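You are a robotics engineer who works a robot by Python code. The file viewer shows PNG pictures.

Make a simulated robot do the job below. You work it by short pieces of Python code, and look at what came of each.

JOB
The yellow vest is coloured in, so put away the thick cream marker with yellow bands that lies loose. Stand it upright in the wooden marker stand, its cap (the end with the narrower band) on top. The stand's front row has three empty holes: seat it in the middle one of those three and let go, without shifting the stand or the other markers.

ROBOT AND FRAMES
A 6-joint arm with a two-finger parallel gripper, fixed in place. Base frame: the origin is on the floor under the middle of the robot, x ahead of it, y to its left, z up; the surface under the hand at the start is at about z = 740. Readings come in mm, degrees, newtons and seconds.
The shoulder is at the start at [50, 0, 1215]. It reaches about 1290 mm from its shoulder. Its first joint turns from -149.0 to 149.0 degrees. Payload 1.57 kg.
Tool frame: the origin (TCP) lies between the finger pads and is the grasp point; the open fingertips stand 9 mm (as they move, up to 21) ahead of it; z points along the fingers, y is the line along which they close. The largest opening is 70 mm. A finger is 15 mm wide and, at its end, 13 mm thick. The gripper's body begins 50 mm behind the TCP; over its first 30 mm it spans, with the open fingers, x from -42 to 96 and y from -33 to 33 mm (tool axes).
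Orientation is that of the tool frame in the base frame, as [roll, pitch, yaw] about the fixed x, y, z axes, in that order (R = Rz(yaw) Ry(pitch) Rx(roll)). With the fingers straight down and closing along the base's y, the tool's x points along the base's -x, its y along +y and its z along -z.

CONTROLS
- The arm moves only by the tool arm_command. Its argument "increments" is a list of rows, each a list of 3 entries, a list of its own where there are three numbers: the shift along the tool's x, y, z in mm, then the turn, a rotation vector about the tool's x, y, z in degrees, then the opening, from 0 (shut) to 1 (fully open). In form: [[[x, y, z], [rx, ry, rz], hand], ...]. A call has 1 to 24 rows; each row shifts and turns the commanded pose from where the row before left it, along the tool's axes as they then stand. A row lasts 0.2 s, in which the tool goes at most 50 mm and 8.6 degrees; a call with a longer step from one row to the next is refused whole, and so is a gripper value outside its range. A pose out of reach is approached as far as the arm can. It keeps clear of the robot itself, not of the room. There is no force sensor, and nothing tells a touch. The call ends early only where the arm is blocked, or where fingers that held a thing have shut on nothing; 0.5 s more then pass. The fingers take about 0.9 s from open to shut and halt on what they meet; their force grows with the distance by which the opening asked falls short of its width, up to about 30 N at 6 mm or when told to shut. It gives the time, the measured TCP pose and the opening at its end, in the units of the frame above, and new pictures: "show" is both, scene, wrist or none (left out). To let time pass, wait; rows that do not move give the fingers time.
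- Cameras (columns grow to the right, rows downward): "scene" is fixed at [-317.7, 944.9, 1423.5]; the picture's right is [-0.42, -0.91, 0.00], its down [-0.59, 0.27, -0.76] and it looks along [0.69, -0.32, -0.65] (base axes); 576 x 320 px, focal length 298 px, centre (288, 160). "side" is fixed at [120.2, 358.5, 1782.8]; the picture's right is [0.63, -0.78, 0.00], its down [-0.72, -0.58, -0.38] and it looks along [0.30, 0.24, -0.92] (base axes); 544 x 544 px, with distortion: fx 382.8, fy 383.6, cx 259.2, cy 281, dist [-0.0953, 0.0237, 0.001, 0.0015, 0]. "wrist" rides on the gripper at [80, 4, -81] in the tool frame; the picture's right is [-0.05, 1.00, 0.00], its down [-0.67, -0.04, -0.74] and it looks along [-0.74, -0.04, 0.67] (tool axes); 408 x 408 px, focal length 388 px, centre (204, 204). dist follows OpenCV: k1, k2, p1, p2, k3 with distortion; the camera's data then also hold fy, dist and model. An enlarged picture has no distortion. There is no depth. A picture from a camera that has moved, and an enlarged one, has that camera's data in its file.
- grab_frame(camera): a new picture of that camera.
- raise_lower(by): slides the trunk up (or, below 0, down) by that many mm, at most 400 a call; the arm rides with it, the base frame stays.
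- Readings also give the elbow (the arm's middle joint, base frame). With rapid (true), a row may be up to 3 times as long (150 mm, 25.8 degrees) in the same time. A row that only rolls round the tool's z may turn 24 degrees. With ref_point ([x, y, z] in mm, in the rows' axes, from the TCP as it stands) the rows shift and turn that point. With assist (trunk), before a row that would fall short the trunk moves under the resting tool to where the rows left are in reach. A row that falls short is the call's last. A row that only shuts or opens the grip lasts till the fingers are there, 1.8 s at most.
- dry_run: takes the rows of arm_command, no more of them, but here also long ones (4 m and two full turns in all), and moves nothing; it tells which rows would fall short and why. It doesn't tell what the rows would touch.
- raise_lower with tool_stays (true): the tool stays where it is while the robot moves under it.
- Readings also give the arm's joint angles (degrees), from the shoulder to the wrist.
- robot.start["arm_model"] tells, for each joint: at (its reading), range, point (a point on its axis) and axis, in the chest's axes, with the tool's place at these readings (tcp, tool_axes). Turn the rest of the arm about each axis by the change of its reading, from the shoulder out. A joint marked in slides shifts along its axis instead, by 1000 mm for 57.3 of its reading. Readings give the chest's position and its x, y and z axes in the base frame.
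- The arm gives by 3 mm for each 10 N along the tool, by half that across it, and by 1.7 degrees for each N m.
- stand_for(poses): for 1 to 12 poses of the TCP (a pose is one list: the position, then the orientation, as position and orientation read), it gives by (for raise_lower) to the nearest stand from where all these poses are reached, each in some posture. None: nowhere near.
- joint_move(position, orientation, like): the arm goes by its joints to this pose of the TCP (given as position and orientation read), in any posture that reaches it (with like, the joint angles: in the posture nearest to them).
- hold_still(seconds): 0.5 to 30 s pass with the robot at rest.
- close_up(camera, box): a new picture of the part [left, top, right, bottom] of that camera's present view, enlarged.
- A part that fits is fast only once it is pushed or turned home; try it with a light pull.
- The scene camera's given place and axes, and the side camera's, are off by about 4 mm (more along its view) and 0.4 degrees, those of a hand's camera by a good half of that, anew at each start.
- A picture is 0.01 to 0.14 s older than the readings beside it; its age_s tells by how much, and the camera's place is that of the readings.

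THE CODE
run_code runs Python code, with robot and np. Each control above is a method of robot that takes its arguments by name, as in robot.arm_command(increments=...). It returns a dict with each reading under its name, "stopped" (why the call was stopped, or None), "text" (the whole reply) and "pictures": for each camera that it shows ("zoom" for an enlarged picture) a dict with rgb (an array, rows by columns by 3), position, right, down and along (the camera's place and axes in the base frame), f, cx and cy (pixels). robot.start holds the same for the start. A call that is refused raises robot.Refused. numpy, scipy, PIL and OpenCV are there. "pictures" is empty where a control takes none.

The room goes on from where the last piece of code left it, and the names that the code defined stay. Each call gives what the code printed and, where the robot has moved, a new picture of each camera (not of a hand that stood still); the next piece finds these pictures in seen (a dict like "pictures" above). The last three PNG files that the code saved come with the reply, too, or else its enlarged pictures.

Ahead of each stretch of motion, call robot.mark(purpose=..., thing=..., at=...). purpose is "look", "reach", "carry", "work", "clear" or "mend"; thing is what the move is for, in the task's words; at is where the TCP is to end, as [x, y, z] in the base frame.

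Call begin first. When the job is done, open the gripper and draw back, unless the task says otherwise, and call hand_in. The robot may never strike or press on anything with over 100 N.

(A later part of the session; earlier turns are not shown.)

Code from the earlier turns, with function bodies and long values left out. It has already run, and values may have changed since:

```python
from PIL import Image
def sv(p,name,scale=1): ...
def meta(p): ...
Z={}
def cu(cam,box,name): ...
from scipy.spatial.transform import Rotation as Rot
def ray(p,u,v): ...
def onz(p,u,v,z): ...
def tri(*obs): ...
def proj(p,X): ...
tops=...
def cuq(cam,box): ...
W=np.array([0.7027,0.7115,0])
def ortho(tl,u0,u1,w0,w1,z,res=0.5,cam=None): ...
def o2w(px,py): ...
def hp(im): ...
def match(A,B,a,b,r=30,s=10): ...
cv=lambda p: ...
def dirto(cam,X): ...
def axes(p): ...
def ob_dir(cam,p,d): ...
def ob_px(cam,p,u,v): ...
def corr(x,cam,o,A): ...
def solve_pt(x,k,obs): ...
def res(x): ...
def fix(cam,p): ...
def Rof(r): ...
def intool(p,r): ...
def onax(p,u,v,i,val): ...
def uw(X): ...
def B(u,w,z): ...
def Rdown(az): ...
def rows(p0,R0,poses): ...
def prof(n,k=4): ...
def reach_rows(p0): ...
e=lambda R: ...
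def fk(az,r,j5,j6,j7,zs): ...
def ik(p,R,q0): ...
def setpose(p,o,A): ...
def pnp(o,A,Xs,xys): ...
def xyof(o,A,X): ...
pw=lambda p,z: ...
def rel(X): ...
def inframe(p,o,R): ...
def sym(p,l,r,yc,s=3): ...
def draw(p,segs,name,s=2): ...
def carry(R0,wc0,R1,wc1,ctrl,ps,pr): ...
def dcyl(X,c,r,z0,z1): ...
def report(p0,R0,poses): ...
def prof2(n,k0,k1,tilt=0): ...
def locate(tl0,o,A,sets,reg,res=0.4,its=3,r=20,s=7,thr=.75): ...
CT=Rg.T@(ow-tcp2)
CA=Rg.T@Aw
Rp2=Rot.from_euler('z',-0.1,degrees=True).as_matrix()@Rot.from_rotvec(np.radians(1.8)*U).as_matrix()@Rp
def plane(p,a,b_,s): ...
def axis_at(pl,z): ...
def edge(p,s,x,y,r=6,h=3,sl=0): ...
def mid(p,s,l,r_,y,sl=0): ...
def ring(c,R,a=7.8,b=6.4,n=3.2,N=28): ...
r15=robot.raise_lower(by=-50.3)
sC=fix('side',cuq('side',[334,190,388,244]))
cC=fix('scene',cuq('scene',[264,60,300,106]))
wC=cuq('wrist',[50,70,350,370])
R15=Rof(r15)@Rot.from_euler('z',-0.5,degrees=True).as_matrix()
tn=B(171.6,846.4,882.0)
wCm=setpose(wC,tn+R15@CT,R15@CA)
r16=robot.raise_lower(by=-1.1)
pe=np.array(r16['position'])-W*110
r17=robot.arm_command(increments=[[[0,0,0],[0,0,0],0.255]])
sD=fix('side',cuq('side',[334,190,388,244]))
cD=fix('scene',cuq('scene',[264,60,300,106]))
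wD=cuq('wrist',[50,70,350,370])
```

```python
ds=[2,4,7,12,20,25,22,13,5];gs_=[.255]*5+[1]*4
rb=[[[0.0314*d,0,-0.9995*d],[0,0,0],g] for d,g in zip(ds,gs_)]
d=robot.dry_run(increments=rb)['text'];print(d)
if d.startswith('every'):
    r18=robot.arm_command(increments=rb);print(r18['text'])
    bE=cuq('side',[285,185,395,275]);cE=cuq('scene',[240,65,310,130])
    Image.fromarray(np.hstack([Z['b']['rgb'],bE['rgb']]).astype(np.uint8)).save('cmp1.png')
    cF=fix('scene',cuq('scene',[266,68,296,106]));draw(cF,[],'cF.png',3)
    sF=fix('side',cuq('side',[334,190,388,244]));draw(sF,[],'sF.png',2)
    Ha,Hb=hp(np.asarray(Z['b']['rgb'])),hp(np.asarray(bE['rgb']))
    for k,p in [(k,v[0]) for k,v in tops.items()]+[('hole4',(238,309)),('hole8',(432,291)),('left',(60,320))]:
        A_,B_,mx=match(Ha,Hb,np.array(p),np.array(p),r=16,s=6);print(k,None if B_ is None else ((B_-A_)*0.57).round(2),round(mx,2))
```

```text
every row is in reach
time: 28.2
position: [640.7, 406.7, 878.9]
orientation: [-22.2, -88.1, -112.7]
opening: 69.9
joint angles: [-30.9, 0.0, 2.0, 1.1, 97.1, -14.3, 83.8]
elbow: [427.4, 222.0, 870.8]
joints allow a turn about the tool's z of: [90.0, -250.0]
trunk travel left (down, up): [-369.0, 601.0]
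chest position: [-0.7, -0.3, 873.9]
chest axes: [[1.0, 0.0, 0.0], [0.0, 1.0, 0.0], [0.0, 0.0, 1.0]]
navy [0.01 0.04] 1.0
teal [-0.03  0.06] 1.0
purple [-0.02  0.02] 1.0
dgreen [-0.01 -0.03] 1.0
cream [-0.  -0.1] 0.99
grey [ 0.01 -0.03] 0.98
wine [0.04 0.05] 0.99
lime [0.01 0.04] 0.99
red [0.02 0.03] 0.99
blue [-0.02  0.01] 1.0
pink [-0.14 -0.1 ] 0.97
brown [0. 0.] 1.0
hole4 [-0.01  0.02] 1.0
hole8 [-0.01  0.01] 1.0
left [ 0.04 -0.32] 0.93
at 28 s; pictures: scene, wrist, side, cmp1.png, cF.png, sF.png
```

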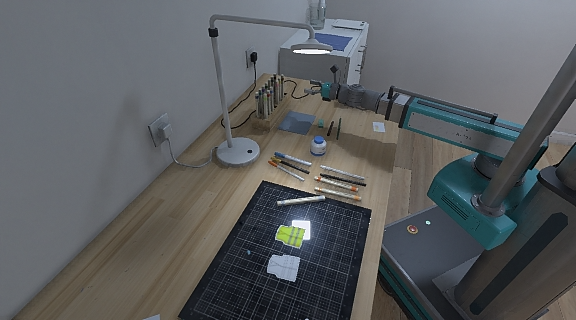

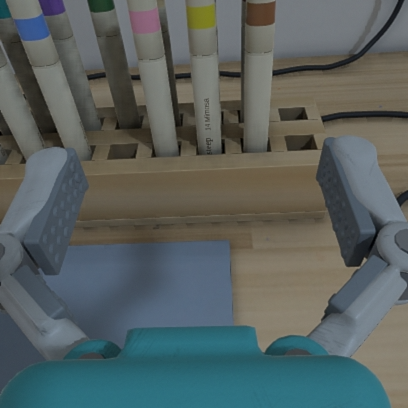

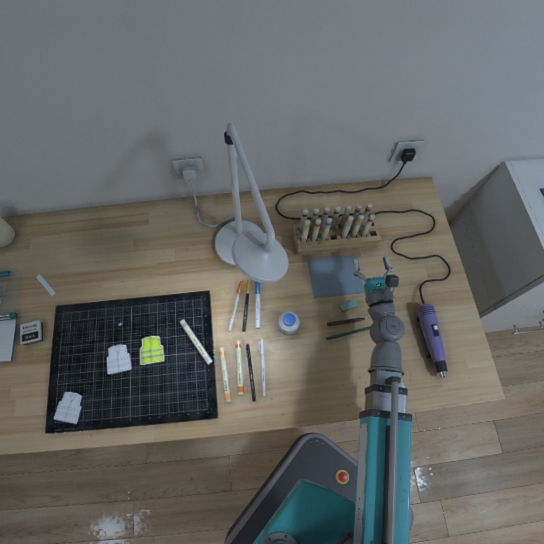

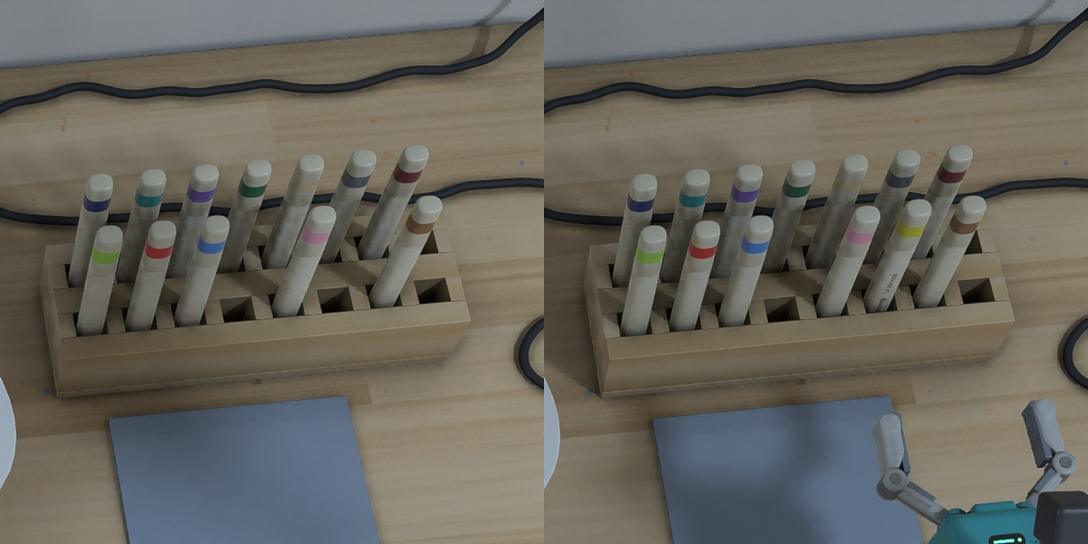

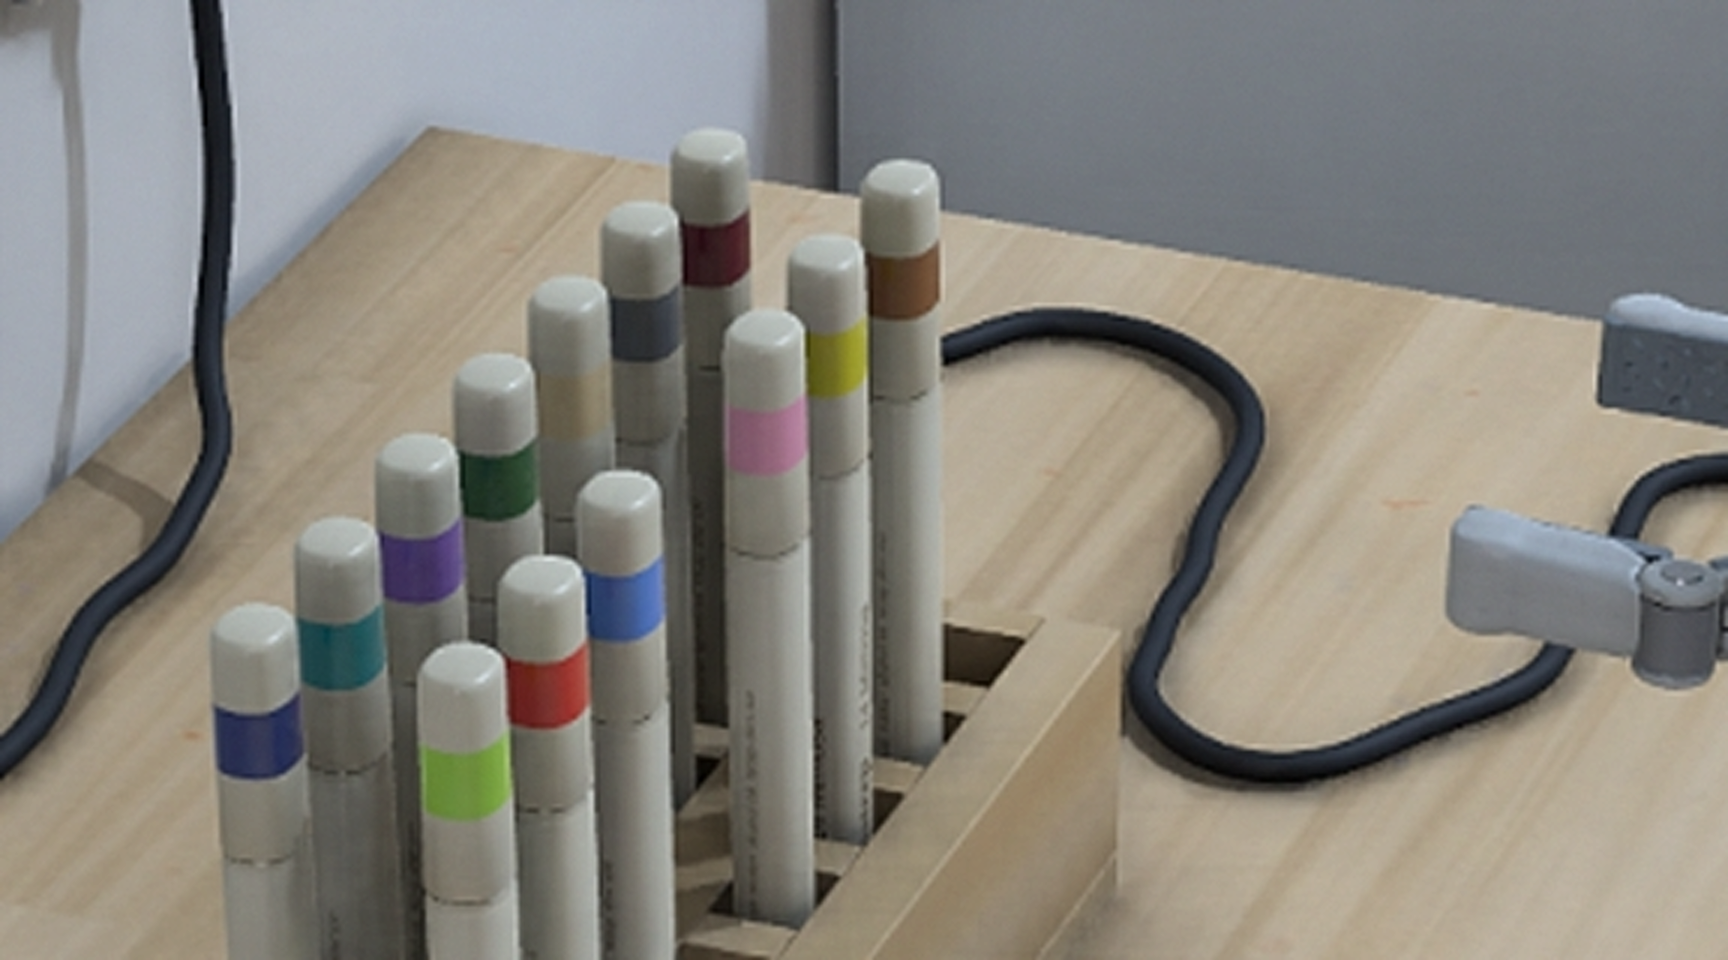

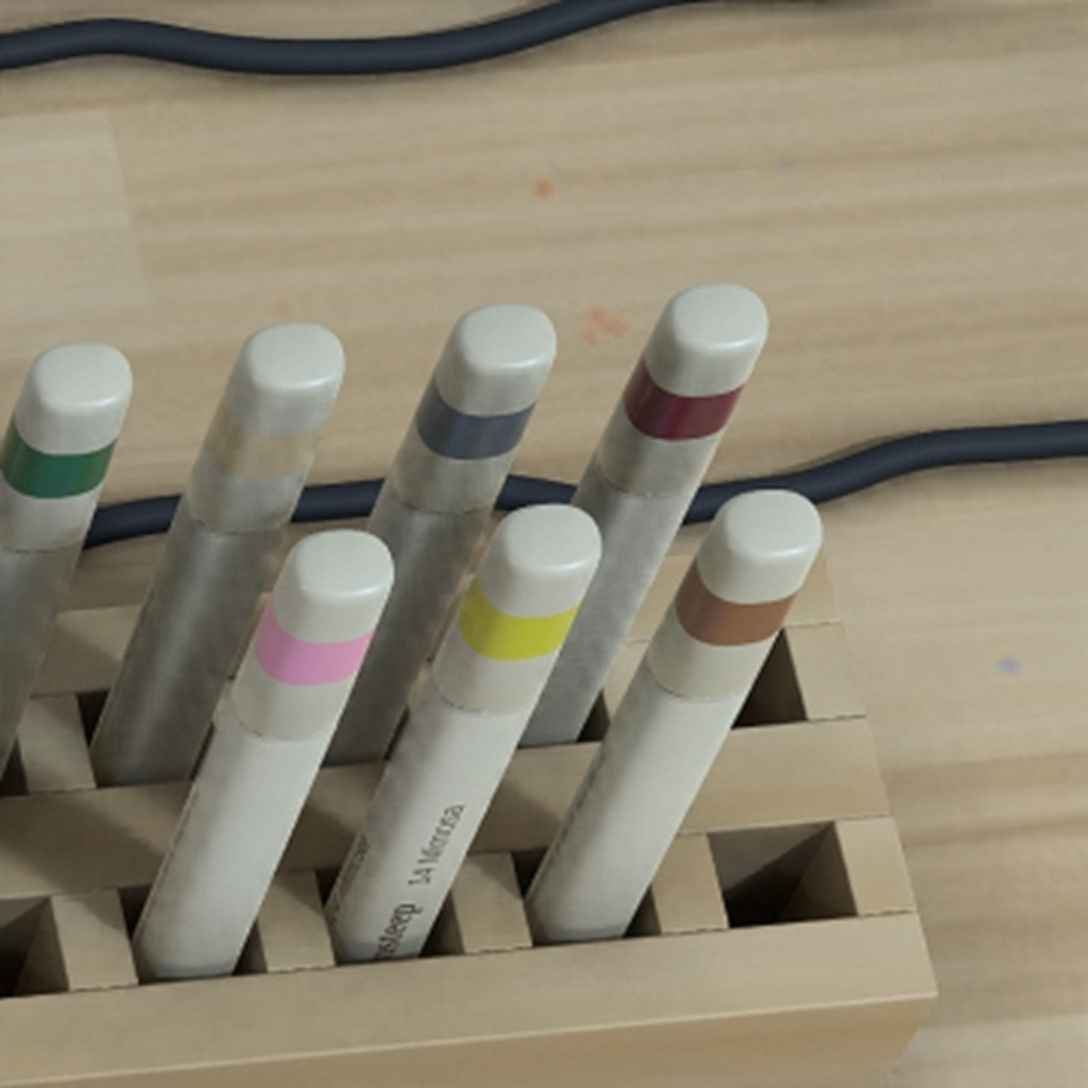

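Request:
hand_in()

```text
Handed in.
```

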